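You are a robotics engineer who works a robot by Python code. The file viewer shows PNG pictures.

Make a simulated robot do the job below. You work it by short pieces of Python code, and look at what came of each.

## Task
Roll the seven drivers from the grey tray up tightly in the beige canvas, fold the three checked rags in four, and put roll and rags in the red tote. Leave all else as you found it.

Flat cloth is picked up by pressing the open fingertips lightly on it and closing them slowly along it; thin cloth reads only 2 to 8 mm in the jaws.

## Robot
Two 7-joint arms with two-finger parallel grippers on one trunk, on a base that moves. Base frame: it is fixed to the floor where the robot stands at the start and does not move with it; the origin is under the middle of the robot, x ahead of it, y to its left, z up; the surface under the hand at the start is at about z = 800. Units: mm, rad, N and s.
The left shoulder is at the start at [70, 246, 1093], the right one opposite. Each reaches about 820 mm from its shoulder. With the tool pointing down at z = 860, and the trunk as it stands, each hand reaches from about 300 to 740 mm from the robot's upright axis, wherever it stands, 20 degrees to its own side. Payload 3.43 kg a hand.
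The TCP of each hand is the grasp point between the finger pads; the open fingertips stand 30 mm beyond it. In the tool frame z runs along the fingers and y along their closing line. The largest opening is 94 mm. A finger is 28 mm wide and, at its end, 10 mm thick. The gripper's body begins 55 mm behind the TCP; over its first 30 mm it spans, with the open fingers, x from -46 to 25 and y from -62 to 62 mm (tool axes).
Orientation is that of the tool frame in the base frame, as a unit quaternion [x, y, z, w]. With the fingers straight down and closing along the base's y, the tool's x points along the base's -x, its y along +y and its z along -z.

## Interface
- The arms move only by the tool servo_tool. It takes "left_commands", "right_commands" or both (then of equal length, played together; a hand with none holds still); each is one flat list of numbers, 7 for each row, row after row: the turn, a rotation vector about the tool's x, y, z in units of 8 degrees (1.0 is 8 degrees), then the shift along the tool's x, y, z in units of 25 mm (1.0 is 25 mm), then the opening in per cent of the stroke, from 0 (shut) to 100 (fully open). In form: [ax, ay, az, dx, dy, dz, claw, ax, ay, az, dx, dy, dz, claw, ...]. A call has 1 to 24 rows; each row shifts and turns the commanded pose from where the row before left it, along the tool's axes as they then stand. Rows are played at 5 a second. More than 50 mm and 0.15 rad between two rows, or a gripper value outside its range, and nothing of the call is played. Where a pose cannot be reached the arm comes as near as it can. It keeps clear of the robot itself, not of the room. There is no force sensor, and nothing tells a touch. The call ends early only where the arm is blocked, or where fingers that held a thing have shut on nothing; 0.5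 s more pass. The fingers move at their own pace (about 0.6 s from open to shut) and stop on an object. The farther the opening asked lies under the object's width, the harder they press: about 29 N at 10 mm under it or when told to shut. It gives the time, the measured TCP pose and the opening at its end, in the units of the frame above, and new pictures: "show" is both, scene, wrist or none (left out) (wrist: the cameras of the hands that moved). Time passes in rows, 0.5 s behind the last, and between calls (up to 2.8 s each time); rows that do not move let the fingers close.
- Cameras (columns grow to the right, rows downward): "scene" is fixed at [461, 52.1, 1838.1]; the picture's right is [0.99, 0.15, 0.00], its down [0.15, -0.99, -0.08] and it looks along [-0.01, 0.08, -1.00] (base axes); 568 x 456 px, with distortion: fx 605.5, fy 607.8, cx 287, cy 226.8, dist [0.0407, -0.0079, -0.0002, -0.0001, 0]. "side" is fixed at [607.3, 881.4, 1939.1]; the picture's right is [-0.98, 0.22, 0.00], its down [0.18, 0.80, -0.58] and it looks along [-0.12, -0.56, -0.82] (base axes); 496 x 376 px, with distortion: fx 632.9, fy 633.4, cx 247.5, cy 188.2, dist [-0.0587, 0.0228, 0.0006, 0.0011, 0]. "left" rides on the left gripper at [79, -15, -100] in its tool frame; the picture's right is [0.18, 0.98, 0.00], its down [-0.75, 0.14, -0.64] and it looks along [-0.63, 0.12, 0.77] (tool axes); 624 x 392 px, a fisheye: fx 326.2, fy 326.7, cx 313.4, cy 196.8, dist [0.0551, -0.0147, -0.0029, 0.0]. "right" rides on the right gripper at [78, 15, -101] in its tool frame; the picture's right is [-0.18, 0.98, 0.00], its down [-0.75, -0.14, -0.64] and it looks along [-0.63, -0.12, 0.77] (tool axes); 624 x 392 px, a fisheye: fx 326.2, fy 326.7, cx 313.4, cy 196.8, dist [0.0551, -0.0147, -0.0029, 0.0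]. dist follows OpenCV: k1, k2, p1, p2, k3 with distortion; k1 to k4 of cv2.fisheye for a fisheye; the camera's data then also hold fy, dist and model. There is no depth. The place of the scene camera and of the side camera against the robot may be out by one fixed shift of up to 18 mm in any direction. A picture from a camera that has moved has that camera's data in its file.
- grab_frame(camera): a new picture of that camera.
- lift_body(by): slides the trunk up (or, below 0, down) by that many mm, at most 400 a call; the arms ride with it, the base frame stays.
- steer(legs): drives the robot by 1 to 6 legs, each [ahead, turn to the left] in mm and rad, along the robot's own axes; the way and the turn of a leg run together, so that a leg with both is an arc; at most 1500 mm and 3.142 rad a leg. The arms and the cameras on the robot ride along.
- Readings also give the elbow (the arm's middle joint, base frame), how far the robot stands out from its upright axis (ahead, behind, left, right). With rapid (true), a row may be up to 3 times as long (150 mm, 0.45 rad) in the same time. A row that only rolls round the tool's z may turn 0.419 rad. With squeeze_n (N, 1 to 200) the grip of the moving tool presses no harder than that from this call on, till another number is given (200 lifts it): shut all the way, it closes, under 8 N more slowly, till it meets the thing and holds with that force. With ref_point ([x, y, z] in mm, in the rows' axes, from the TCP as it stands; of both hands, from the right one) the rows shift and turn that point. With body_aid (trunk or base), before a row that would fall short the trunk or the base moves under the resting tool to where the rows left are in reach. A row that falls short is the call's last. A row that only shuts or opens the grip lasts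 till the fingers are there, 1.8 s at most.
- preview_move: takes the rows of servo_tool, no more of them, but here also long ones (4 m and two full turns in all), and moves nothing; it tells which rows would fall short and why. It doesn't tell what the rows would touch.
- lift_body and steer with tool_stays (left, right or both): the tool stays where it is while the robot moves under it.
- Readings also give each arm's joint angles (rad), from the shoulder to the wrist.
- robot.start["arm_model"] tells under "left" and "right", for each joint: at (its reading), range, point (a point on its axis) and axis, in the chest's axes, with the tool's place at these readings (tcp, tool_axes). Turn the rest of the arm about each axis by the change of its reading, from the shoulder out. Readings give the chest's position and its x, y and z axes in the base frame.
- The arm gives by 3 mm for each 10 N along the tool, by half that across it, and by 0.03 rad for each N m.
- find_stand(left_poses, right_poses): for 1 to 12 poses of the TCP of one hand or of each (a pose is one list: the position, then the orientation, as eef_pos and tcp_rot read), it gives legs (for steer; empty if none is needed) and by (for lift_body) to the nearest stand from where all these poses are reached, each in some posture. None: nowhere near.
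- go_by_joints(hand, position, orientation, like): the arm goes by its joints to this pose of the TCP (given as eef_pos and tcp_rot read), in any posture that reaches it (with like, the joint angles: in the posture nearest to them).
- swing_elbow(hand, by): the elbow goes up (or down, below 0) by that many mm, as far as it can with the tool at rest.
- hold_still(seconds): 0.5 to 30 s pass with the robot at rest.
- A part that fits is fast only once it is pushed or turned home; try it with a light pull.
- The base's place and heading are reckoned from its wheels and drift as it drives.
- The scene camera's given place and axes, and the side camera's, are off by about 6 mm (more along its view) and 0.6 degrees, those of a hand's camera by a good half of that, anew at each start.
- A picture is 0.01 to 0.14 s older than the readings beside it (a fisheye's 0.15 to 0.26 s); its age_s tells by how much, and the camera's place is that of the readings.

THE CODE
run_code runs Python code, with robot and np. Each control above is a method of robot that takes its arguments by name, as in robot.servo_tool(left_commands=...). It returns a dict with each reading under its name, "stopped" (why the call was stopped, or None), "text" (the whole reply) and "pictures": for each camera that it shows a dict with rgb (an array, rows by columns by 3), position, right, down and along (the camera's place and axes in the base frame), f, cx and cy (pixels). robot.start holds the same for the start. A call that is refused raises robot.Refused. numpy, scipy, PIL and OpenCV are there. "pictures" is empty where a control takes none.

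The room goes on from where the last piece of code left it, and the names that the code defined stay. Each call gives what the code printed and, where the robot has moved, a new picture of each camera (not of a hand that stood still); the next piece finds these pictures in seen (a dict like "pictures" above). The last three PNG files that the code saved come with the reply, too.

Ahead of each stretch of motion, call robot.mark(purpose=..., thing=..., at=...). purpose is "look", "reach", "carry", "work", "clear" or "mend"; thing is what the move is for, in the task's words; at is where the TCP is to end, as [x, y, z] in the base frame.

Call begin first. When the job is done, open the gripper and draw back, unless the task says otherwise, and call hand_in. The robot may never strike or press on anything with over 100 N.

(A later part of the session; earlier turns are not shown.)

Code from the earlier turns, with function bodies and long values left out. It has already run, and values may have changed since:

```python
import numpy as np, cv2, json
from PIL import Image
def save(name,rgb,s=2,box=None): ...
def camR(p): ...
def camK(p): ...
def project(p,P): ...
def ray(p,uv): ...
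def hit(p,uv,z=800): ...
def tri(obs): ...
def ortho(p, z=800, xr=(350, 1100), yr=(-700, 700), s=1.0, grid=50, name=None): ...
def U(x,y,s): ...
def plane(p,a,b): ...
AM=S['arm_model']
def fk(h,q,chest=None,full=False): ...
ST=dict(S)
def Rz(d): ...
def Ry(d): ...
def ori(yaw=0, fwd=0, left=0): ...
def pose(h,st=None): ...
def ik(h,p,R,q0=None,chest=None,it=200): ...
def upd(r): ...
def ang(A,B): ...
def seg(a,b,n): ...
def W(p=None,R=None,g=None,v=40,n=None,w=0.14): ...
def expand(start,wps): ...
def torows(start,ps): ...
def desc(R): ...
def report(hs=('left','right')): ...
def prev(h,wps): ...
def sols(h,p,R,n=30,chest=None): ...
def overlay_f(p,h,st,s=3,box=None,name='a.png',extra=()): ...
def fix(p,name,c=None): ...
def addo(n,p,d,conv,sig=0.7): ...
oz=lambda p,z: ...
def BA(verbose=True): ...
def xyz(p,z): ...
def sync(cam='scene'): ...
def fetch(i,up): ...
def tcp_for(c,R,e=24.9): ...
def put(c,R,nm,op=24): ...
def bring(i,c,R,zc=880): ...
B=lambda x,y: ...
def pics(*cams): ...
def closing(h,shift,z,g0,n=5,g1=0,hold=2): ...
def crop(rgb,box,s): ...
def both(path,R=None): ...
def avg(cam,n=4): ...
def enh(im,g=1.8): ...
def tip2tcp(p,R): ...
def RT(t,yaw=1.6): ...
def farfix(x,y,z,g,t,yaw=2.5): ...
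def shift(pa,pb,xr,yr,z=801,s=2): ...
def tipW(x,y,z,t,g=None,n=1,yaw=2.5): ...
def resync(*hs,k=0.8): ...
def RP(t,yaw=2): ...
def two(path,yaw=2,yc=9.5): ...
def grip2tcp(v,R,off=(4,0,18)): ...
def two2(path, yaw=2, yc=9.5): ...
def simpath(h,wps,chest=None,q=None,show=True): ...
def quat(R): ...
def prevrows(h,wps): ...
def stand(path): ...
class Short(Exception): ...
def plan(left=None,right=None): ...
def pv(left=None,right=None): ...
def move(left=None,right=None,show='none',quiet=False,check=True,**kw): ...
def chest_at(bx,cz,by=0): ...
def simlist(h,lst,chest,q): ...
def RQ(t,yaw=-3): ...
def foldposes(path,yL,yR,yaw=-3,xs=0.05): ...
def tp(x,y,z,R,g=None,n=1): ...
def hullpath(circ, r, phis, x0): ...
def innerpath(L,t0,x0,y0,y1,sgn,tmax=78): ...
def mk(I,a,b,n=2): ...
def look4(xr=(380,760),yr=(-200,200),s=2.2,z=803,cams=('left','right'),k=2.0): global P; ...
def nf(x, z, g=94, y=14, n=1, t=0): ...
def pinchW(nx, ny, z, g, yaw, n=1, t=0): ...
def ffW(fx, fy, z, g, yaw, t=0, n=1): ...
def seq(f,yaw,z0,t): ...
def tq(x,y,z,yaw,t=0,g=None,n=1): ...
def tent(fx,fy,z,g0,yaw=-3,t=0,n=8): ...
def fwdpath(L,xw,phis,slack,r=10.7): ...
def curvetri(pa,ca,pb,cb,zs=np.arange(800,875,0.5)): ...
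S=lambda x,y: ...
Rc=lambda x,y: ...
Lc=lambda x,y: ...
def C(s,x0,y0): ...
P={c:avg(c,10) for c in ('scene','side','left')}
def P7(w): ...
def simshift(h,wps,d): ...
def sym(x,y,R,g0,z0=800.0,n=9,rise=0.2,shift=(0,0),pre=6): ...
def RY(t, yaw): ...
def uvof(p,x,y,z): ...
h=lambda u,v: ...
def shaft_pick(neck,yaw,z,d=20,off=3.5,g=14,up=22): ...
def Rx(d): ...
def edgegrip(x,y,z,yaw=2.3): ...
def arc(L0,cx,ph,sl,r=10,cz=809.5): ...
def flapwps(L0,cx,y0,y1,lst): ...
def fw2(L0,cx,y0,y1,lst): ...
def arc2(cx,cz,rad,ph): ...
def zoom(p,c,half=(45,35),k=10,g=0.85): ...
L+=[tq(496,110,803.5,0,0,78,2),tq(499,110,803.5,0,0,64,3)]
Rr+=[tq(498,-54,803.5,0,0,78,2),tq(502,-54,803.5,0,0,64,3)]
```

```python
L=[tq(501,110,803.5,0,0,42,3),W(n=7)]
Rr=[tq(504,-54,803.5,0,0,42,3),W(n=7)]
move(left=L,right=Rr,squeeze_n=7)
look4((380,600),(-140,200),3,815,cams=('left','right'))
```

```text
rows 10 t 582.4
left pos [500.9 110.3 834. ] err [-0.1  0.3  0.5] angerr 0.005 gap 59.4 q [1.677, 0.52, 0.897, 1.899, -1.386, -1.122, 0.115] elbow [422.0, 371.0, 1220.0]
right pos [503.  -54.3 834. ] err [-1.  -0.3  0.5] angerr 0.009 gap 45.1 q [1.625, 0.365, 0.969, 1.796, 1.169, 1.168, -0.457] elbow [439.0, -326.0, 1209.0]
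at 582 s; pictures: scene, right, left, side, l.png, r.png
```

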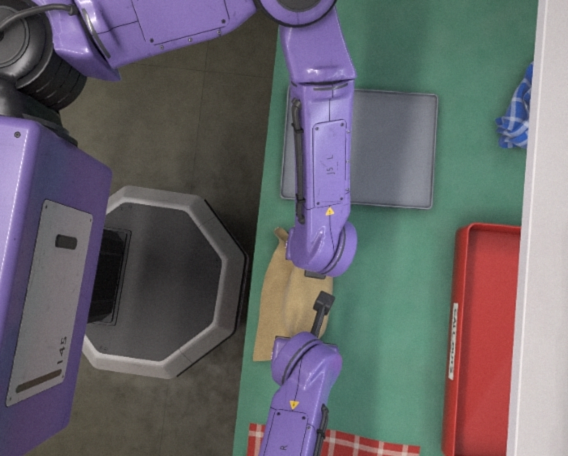

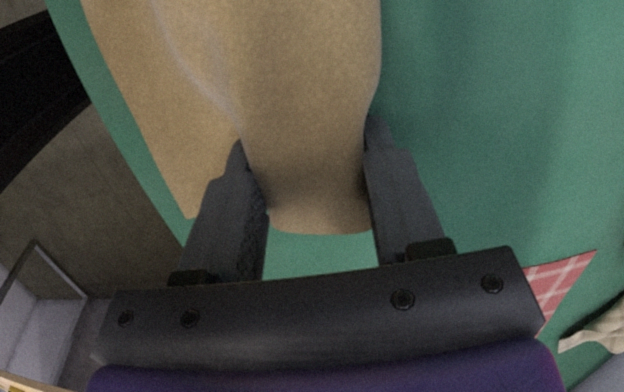

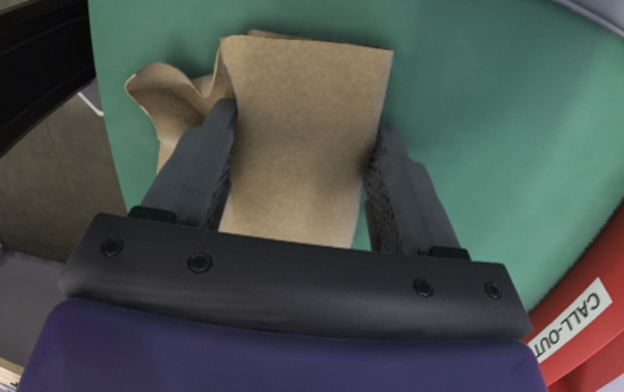

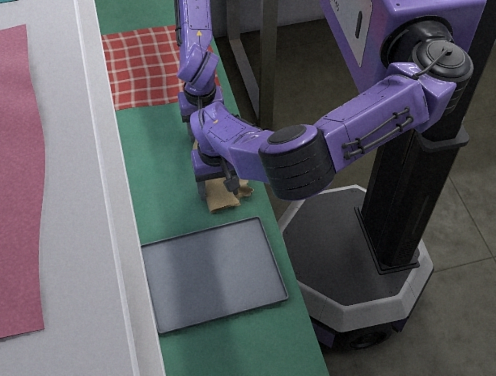

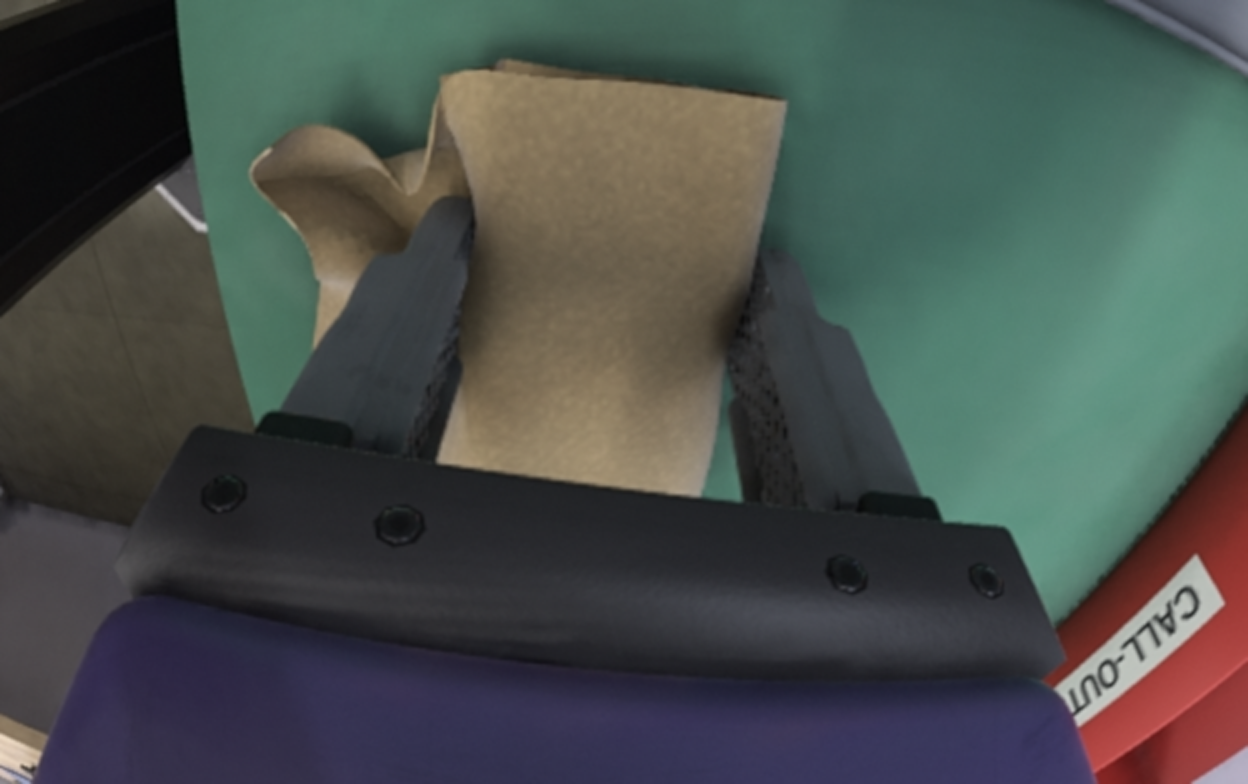

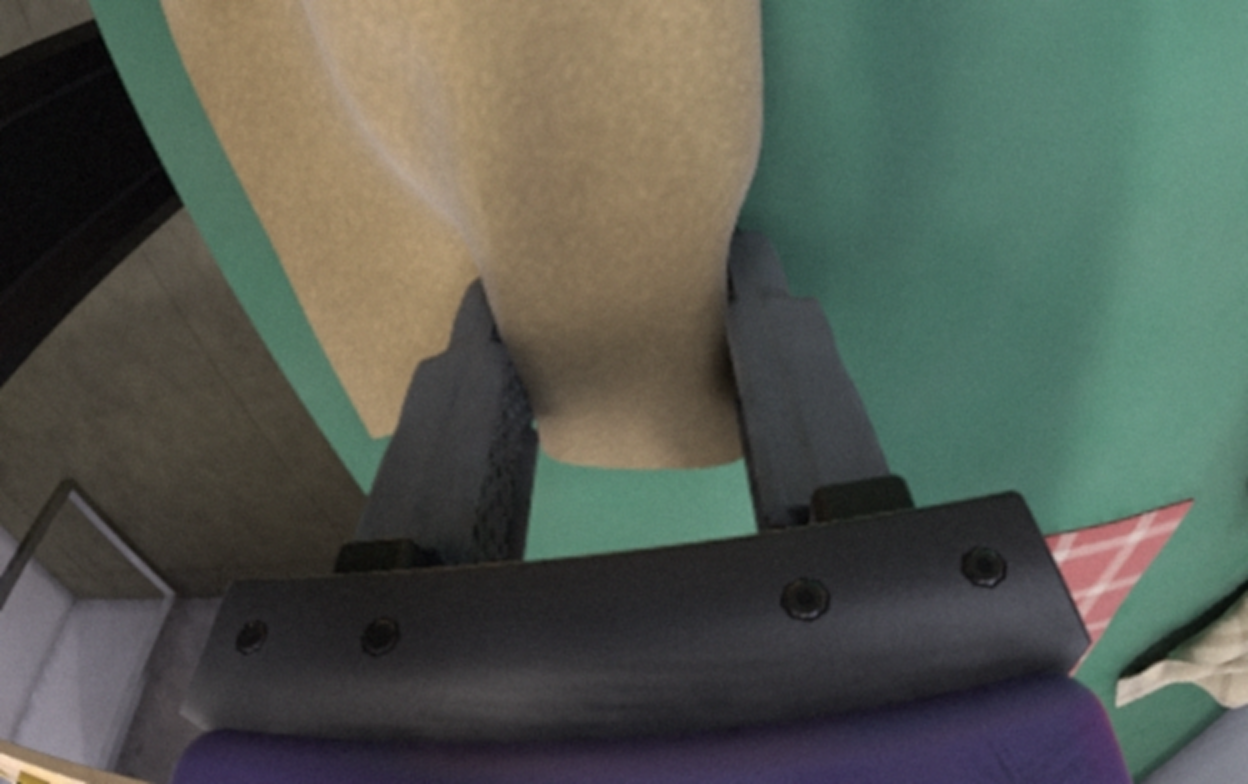

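```python
robot.mark(purpose="work",thing="beige canvas roll",at=[float(v) for v in tip2tcp([568,110,880],RT(14,0))])
L=[tq(501,110,803.5,0,0,20,1),W(n=3),tq(503,110,815,0,0,20,3)]
Rr=[tq(504,-54,803.5,0,0,20,1),W(n=3),tq(506,-54,815,0,0,20,3)]
move(left=L,right=Rr,squeeze_n=7)
gl,gr=ST['left_finger_gap'],ST['right_finger_gap']
if gl>40 and gr>33:
    L=[tq(528,110,852,0,5,20,5),tq(568,110,880,0,14,20,5)]
    Rr=[tq(529,-54,852,0,5,20,5),tq(568,-54,880,0,14,20,5)]
    move(left=L,right=Rr,squeeze_n=7)
look4((440,660),(-140,200),3,880,cams=('left','right'))
```

```text
rows 7 t 584.4
left pos [503.2 110.3 845.5] err [0.2 0.3 0.5] angerr 0.005 gap 59.4 q [1.707, 0.527, 0.901, 1.913, -1.354, -1.138, 0.11] elbow [421.0, 372.0, 1228.0]
right pos [505.5 -54.2 844.2] err [-0.5 -0.2 -0.8] angerr 0.008 gap 45.0 q [1.648, 0.372, 0.977, 1.808, 1.185, 1.185, -0.469] elbow [438.0, -328.0, 1215.0]
rows 10 t 587.3
left pos [560.5 110.8 909.8] err [-0.2  0.8  0.7] angerr 0.002 gap 59.5 q [1.838, 0.569, 0.939, 1.963, -1.497, -1.169, 0.209] elbow [411.0, 382.0, 1262.0]
right pos [560.7 -53.9 909. ] err [-0.   0.1 -0.1] angerr 0.008 gap 43.4 q [1.805, 0.394, 0.99, 1.862, 1.051, 1.194, -0.368] elbow [432.0, -334.0, 1259.0]
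at 587 s; pictures: scene, right, left, side, l.png, r.png
```

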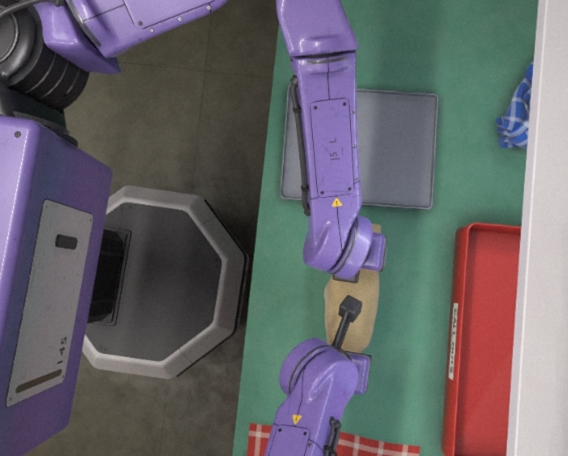

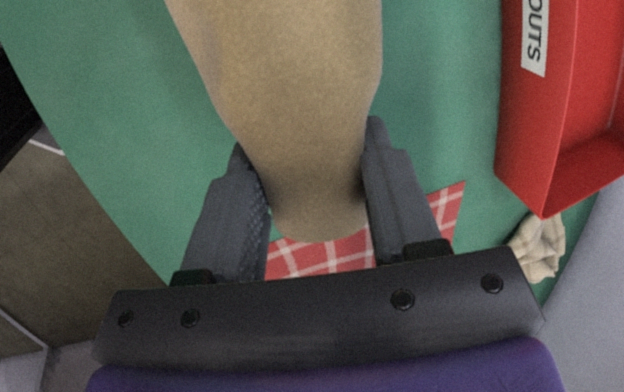

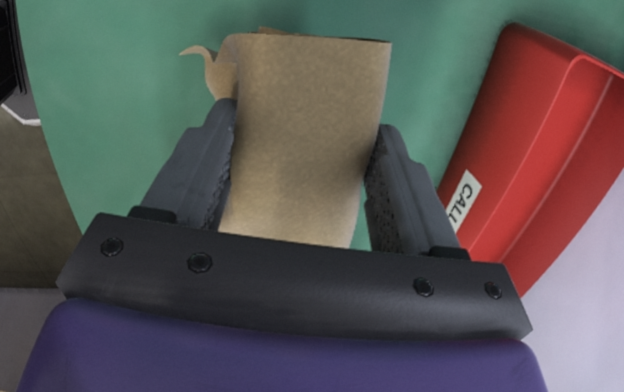

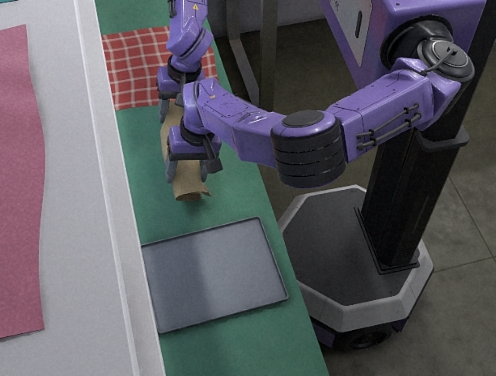

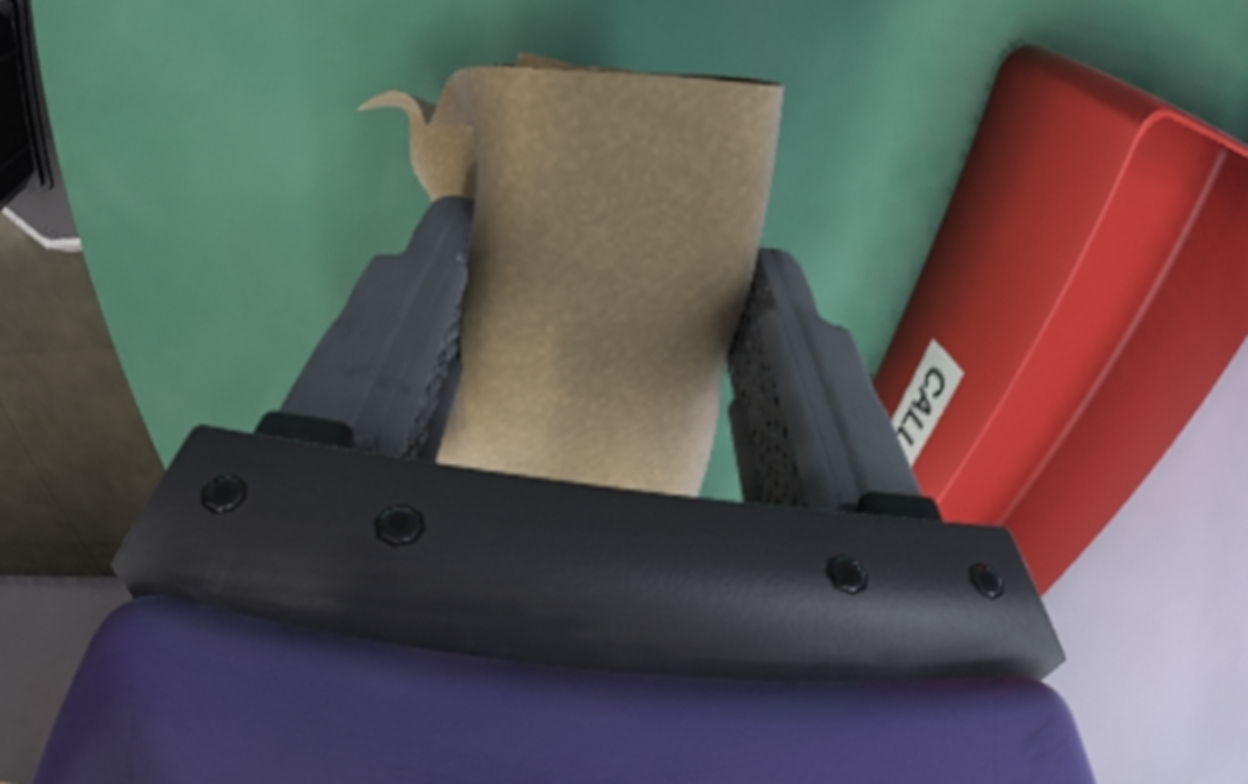

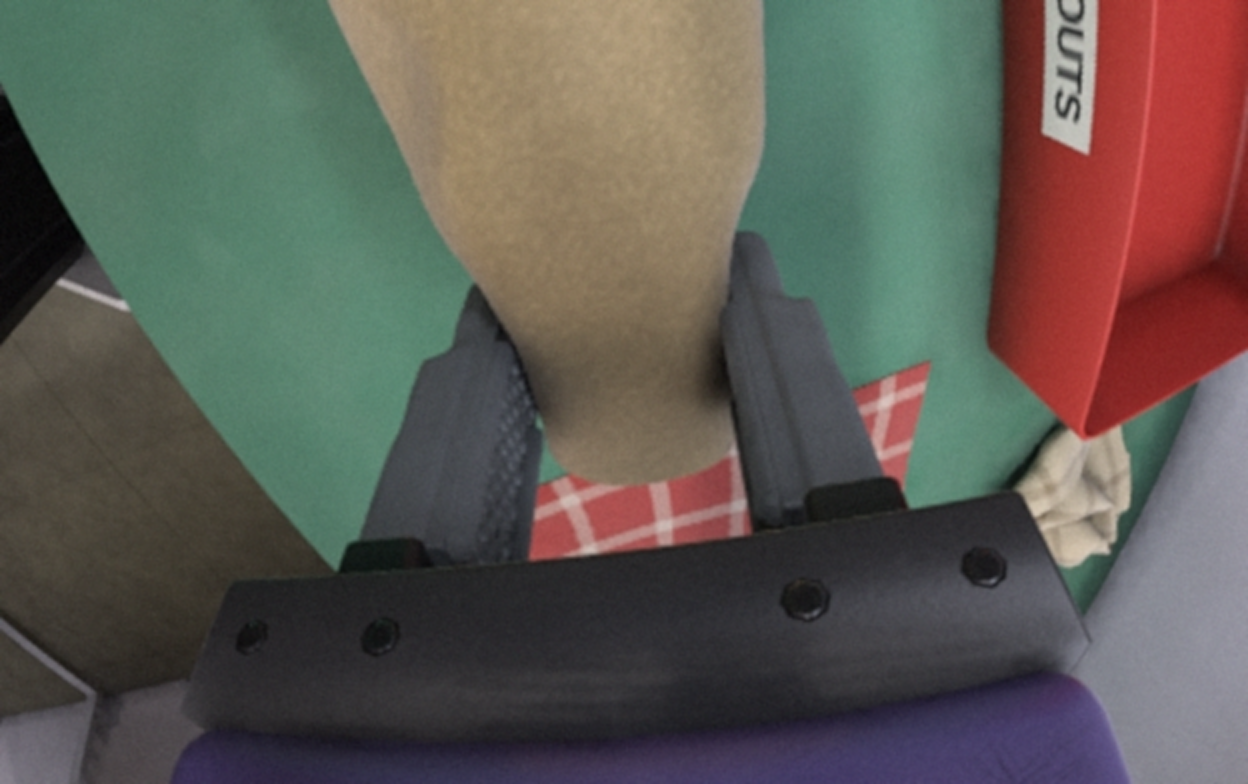

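```python
Ps=avg('side',8);Pc=avg('scene',8)
Image.fromarray(np.hstack([zoom(Ps,(560,120,870),(36,40)),zoom(Pc,(560,40,890),(45,66),k=6)[:800] if False else cv2.resize(zoom(Pc,(560,40,890),(60,80),k=5),(600,800))])).save('b.png')
im=avg('left',5)['rgb'][10:120,165:310]
Image.fromarray(cv2.resize(im,None,fx=7,fy=7,interpolation=cv2.INTER_CUBIC)).save('c.png')
```

```text
at 587 s; pictures: b.png, c.png
```

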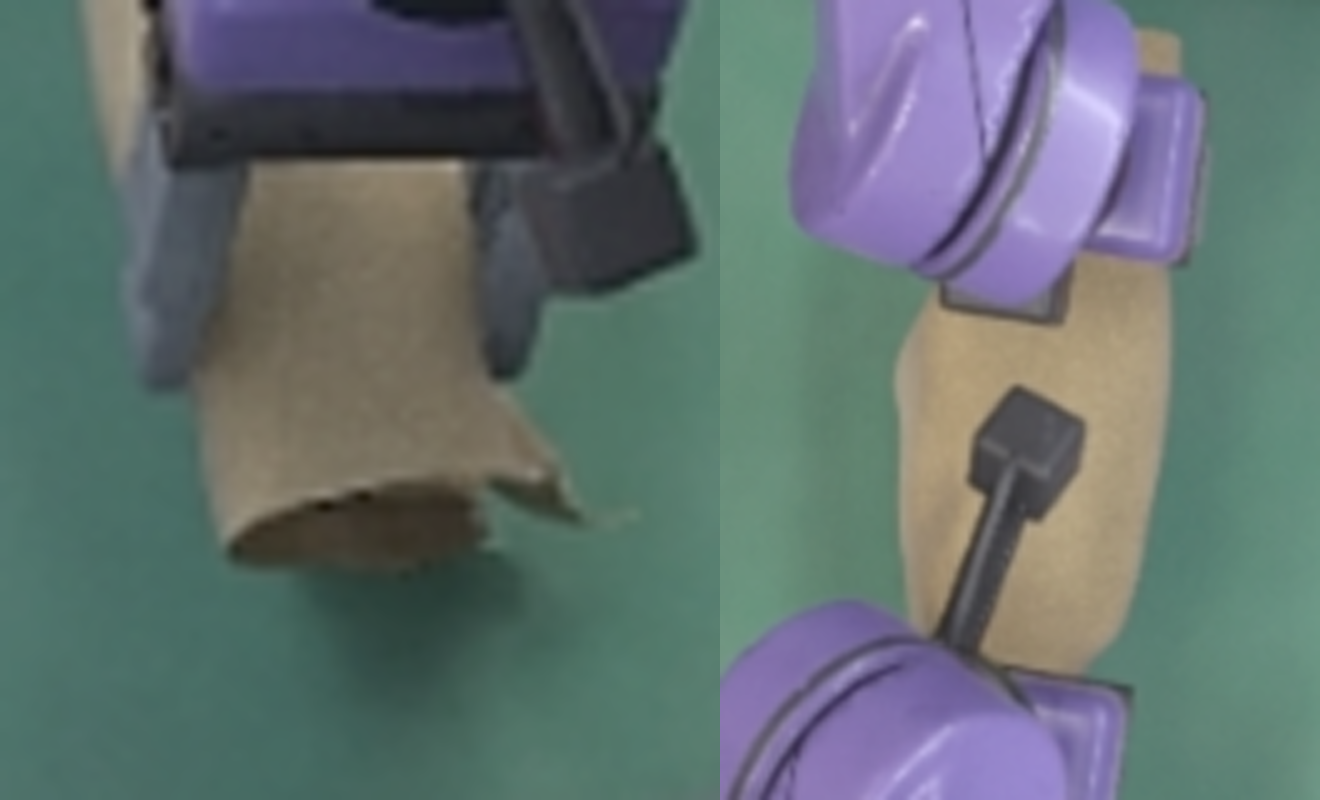

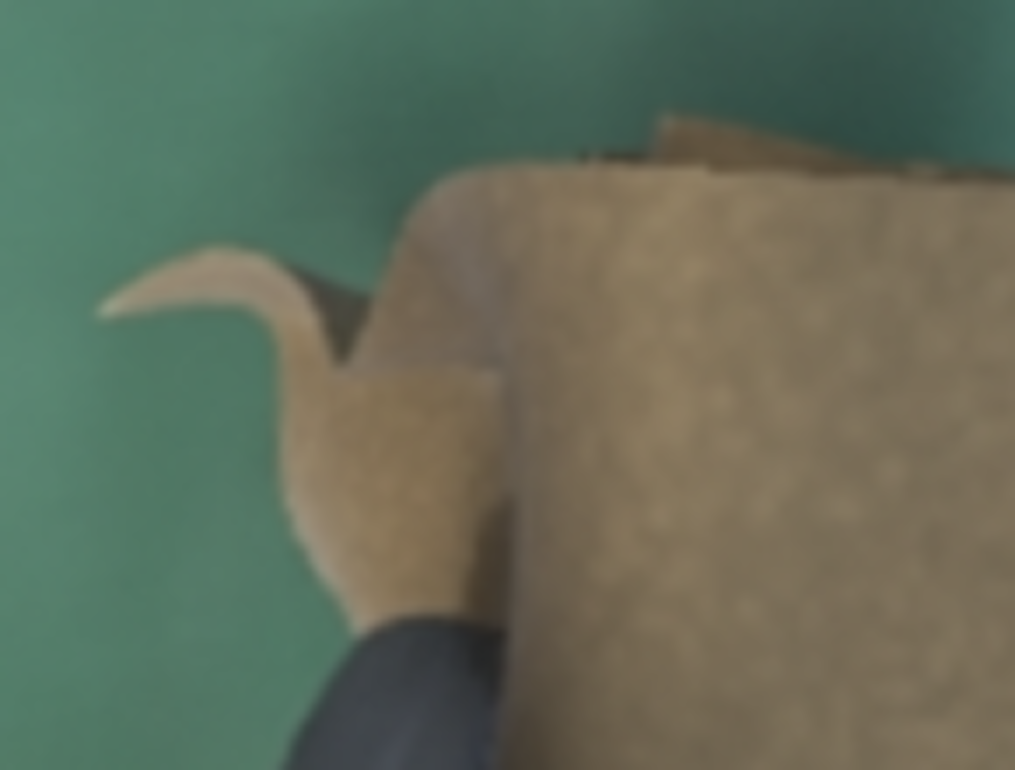

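```python
robot.mark(purpose="work",thing="beige canvas roll",at=[513,110,836])
pth=[(592,882,35,4),(577,858,35,3),(556,840,32,3),(536,823,20,4),(519,810,6,4),(513,806,0,3)]
L=[tq(x,110,z,0,t,20,n) for x,z,t,n in pth]
Rr=[tq(x,-54,z,0,t,20,n) for x,z,t,n in pth]
move(left=L,right=Rr,squeeze_n=7)
look4((440,660),(-140,200),3,820,cams=('left','right'))
```

```text
rows 21 t 592.0
left pos [513.3 110.1 836.6] err [0.3 0.1 0.6] angerr 0.008 gap 59.4 q [1.696, 0.499, 0.883, 1.864, -1.361, -1.101, 0.084] elbow [424.0, 365.0, 1226.0]
right pos [513.1 -54.2 837. ] err [ 0.1 -0.2  1. ] angerr 0.003 gap 43.4 q [1.641, 0.354, 0.958, 1.772, 1.197, 1.15, -0.468] elbow [440.0, -323.0, 1214.0]
at 592 s; pictures: scene, right, left, side, l.png, r.png
```

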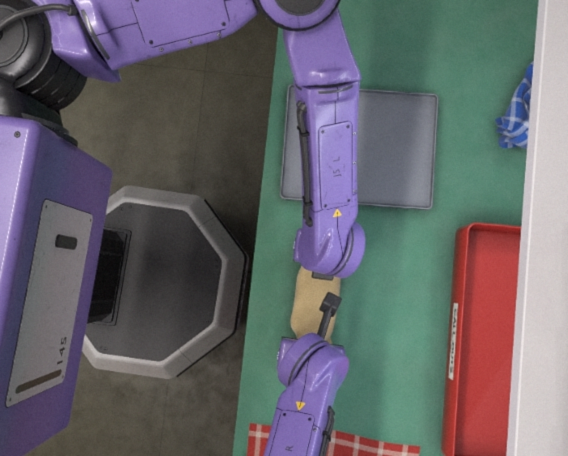

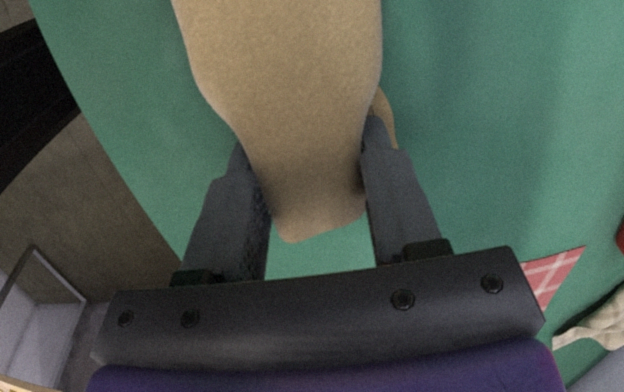

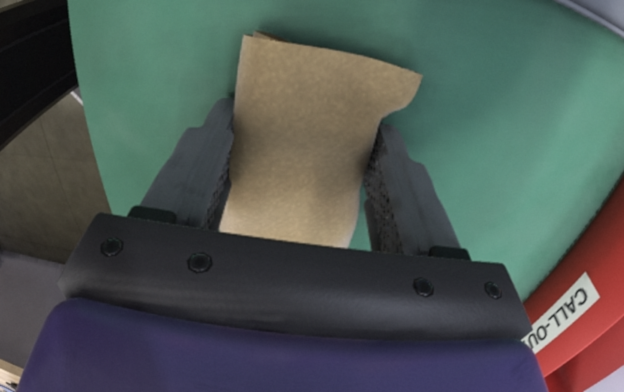

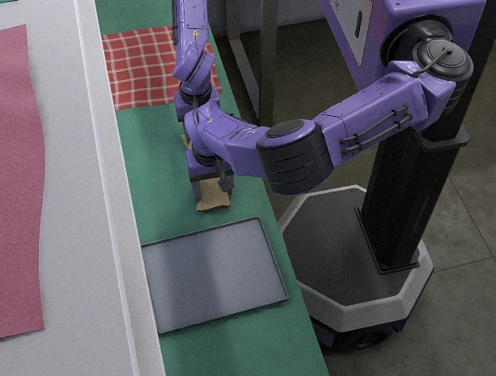

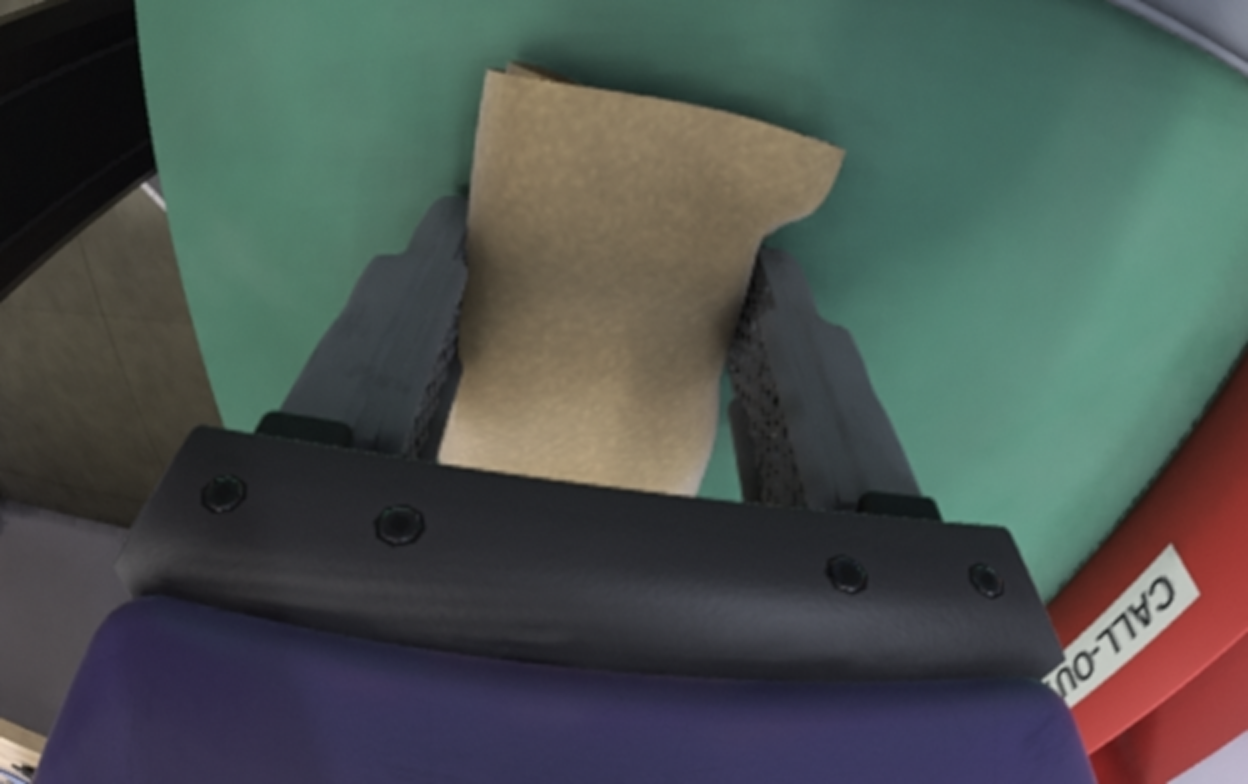

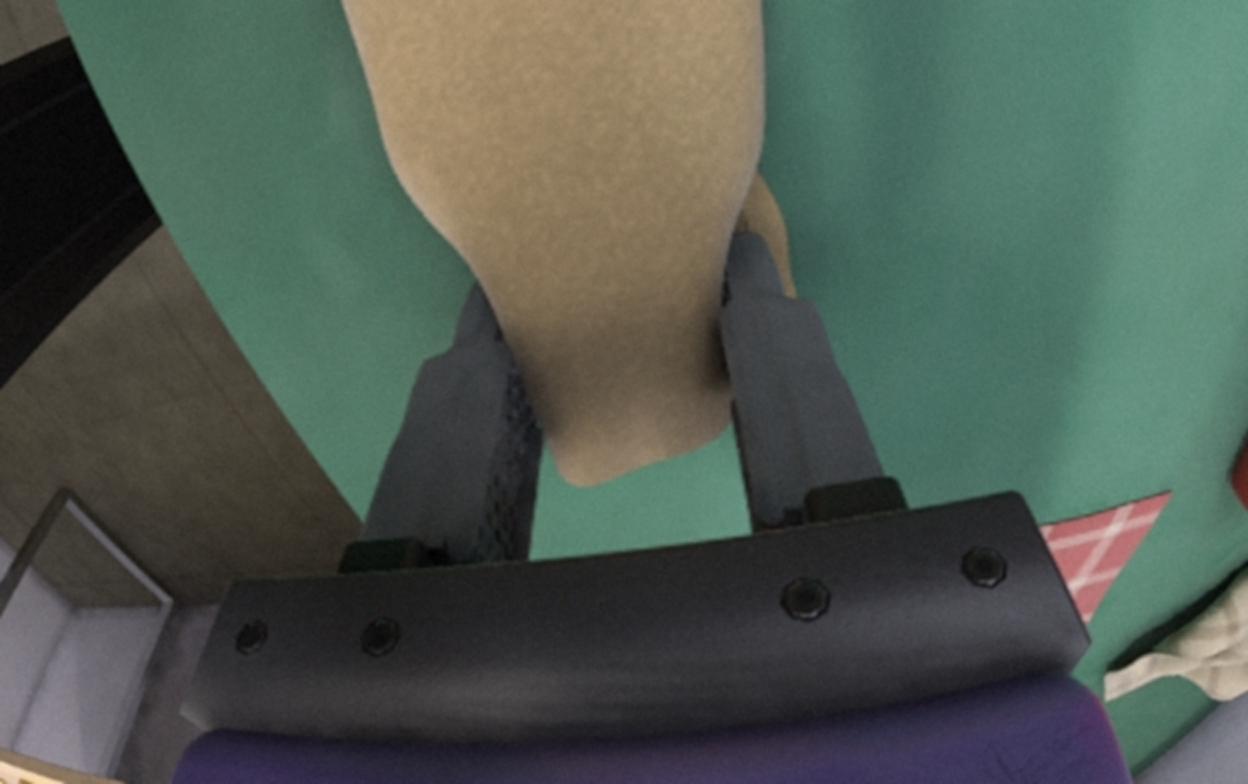

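```python
robot.mark(purpose="clear",thing="beige canvas roll",at=[470,140,960])
L=[tq(514,110,806,0,0,70,2),tq(515,110,808,0,0,84,1),tq(513,112,870,0,0,84,3),tq(470,140,925,0,12,70,3)]
Rr=[tq(513,-54,806,0,0,58,2),tq(513,-54,808,0,0,78,1),tq(511,-56,870,0,0,80,3),tq(470,-110,925,0,12,70,3)]
move(left=L,right=Rr,squeeze_n=200)
look4((420,640),(-140,200),3,820,cams=('left','right'))
```

```text
rows 9 t 594.7
left pos [463.7 140.4 954.4] err [-0.1  0.4  0.1] angerr 0.004 gap 70.2 q [2.073, 0.757, 0.843, 2.368, -1.464, -1.239, 0.365] elbow [366.0, 429.0, 1302.0]
right pos [ 463.6 -109.7  954.1] err [-0.2  0.3 -0.2] angerr 0.006 gap 69.9 q [2.019, 0.649, 0.92, 2.32, 1.011, 1.267, -0.267] elbow [388.0, -402.0, 1301.0]
at 595 s; pictures: scene, right, left, side, l.png, r.png
```

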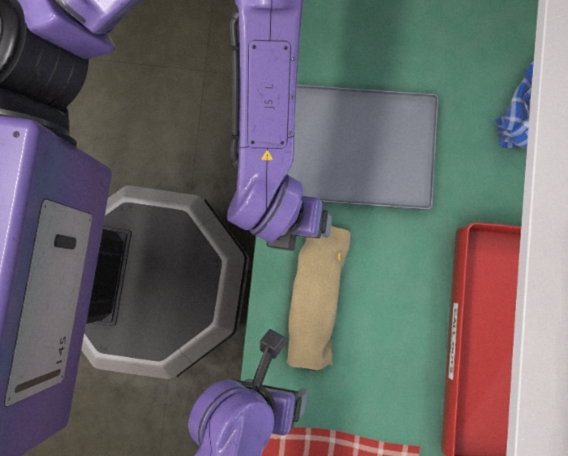

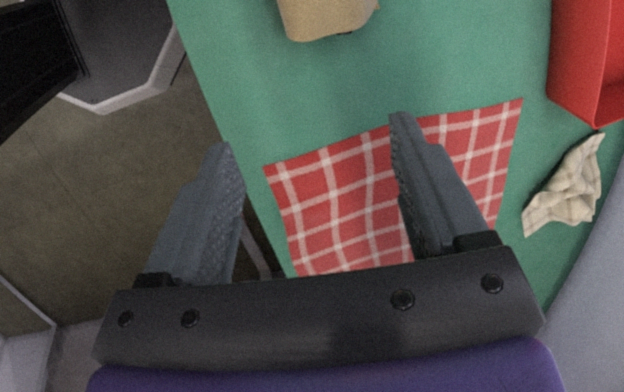

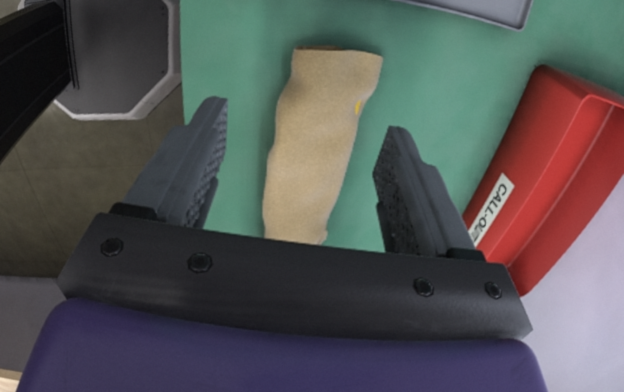

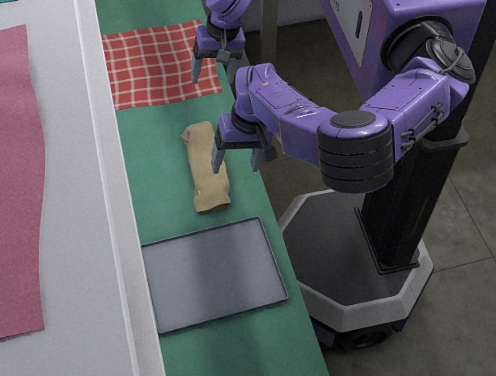

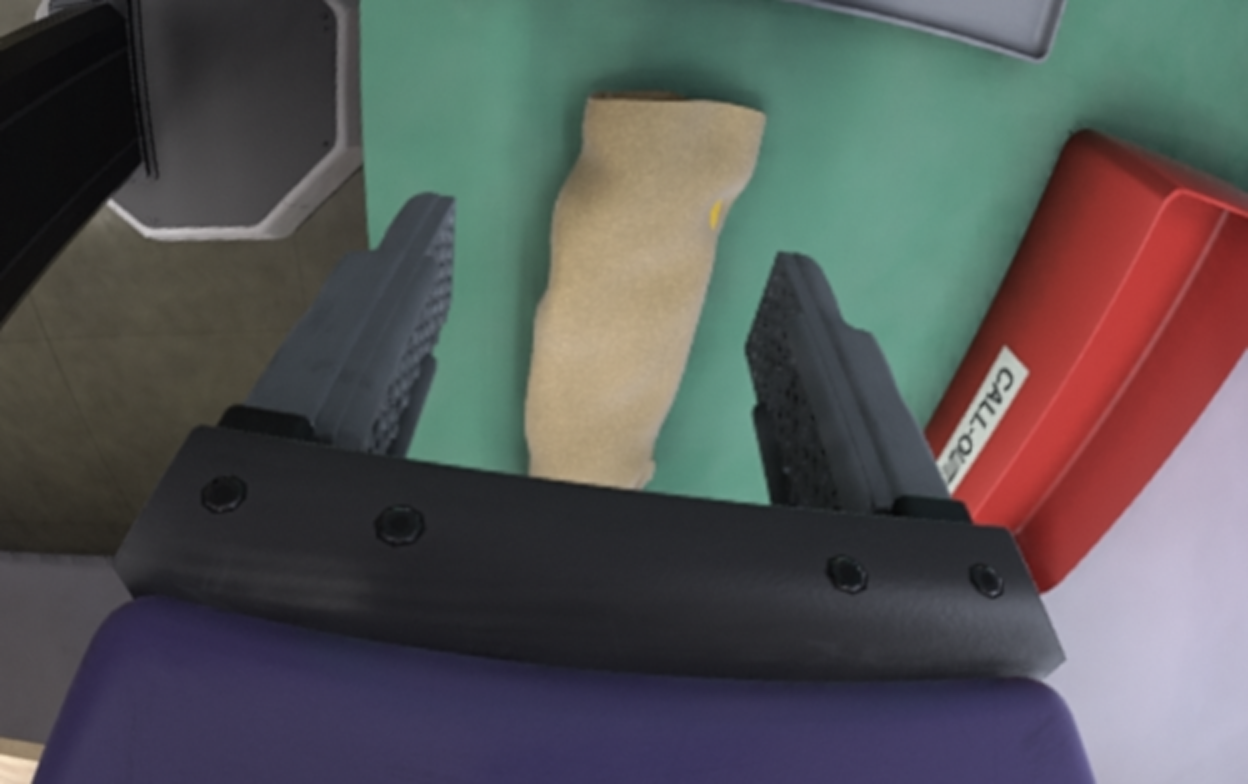

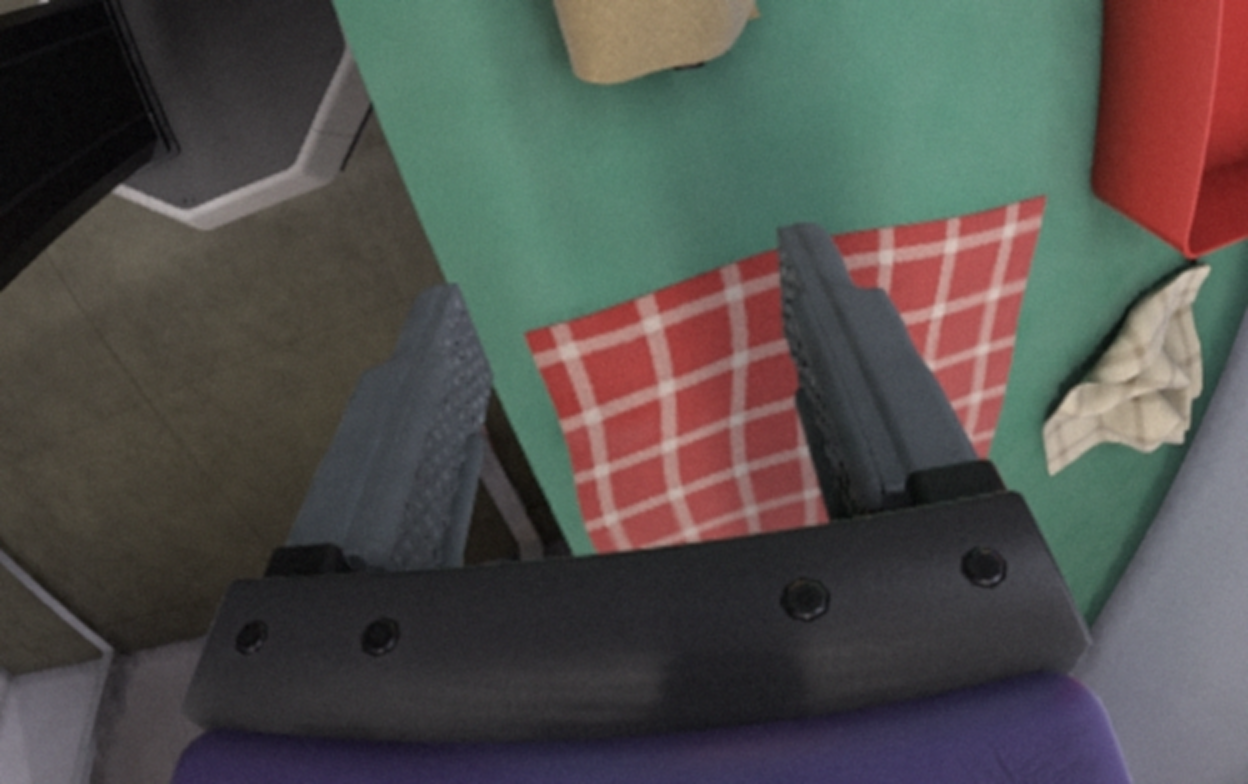

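View /workdir/runs/start0/a.png

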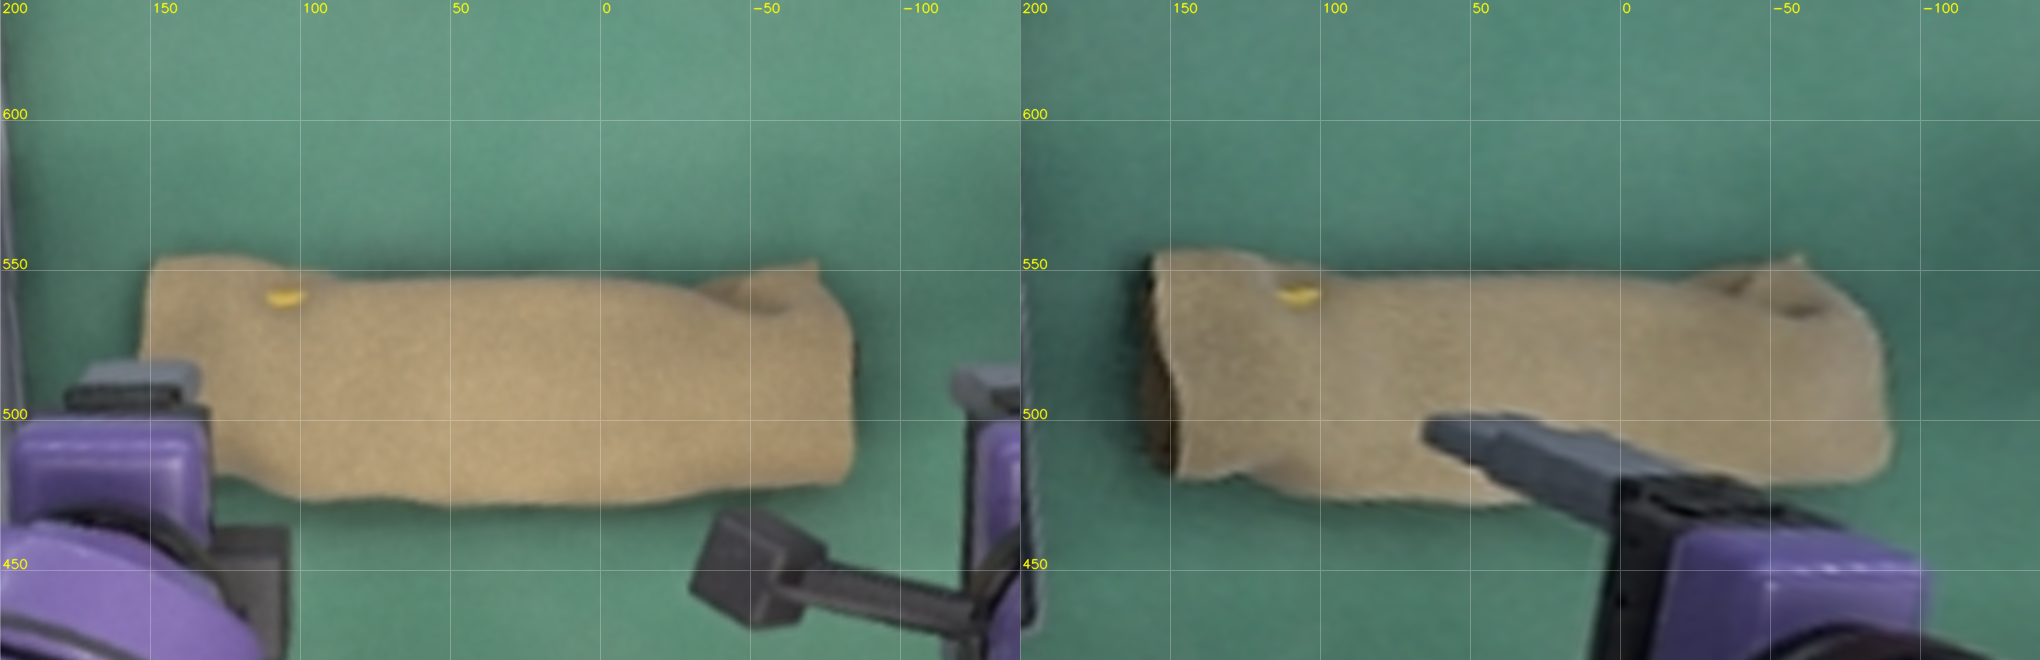

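```python
Pl=avg('left',8)
im=Pl['rgb'][35:175,255:405]
Ps=avg('side',8)
a=cv2.resize(im,None,fx=6,fy=6,interpolation=cv2.INTER_CUBIC)
b=zoom(Ps,(515,90,815),(32,42),k=10)
Image.fromarray(np.hstack([a,b])).save('b.png')
X,e=tri([(Pl,h(716,214)),(P['scene'],(339.3,256.5))]);print(X,e)
```

```text
[543.46363135 105.63694785 810.40855485] [1.3, 1.3]
at 595 s; pictures: b.png
```

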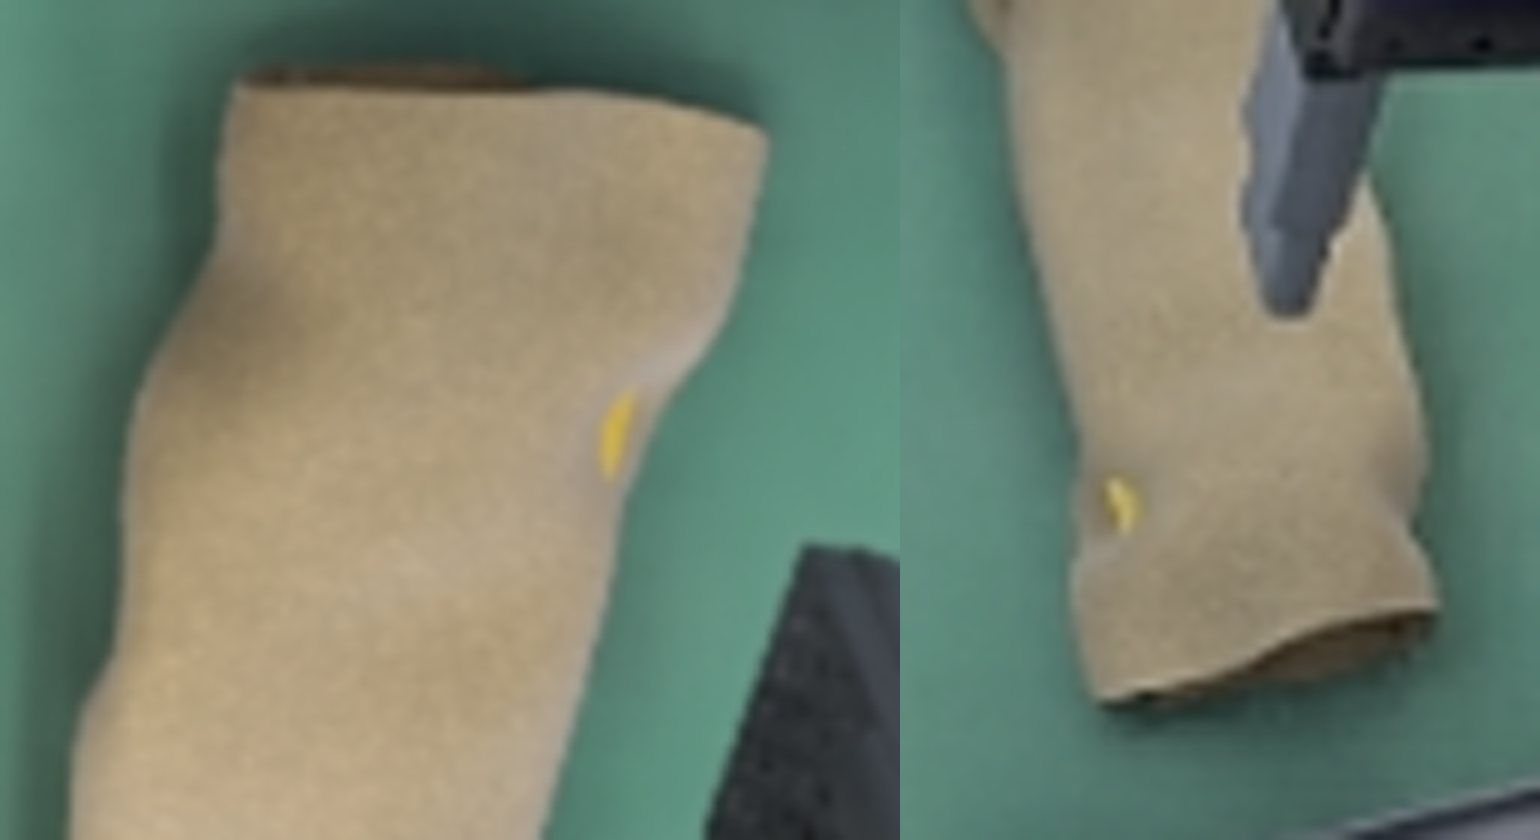

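```python
Pr=avg('right',6);Ps=avg('side',8);Pc=avg('scene',4)
xr=(400,760);yr=(-510,-150)
Image.fromarray(np.hstack([ortho(Pr,801,xr,yr,2.4,grid=50),ortho(Ps,801,xr,yr,2.4,grid=50)])).save('b.png')
print(AM['left'].keys() if hasattr(AM['left'],'keys') else type(AM['left']))
```

```text
dict_keys(['at', 'range', 'point', 'axis', 'slides', 'tcp', 'tool_axes'])
at 595 s; pictures: b.png
```

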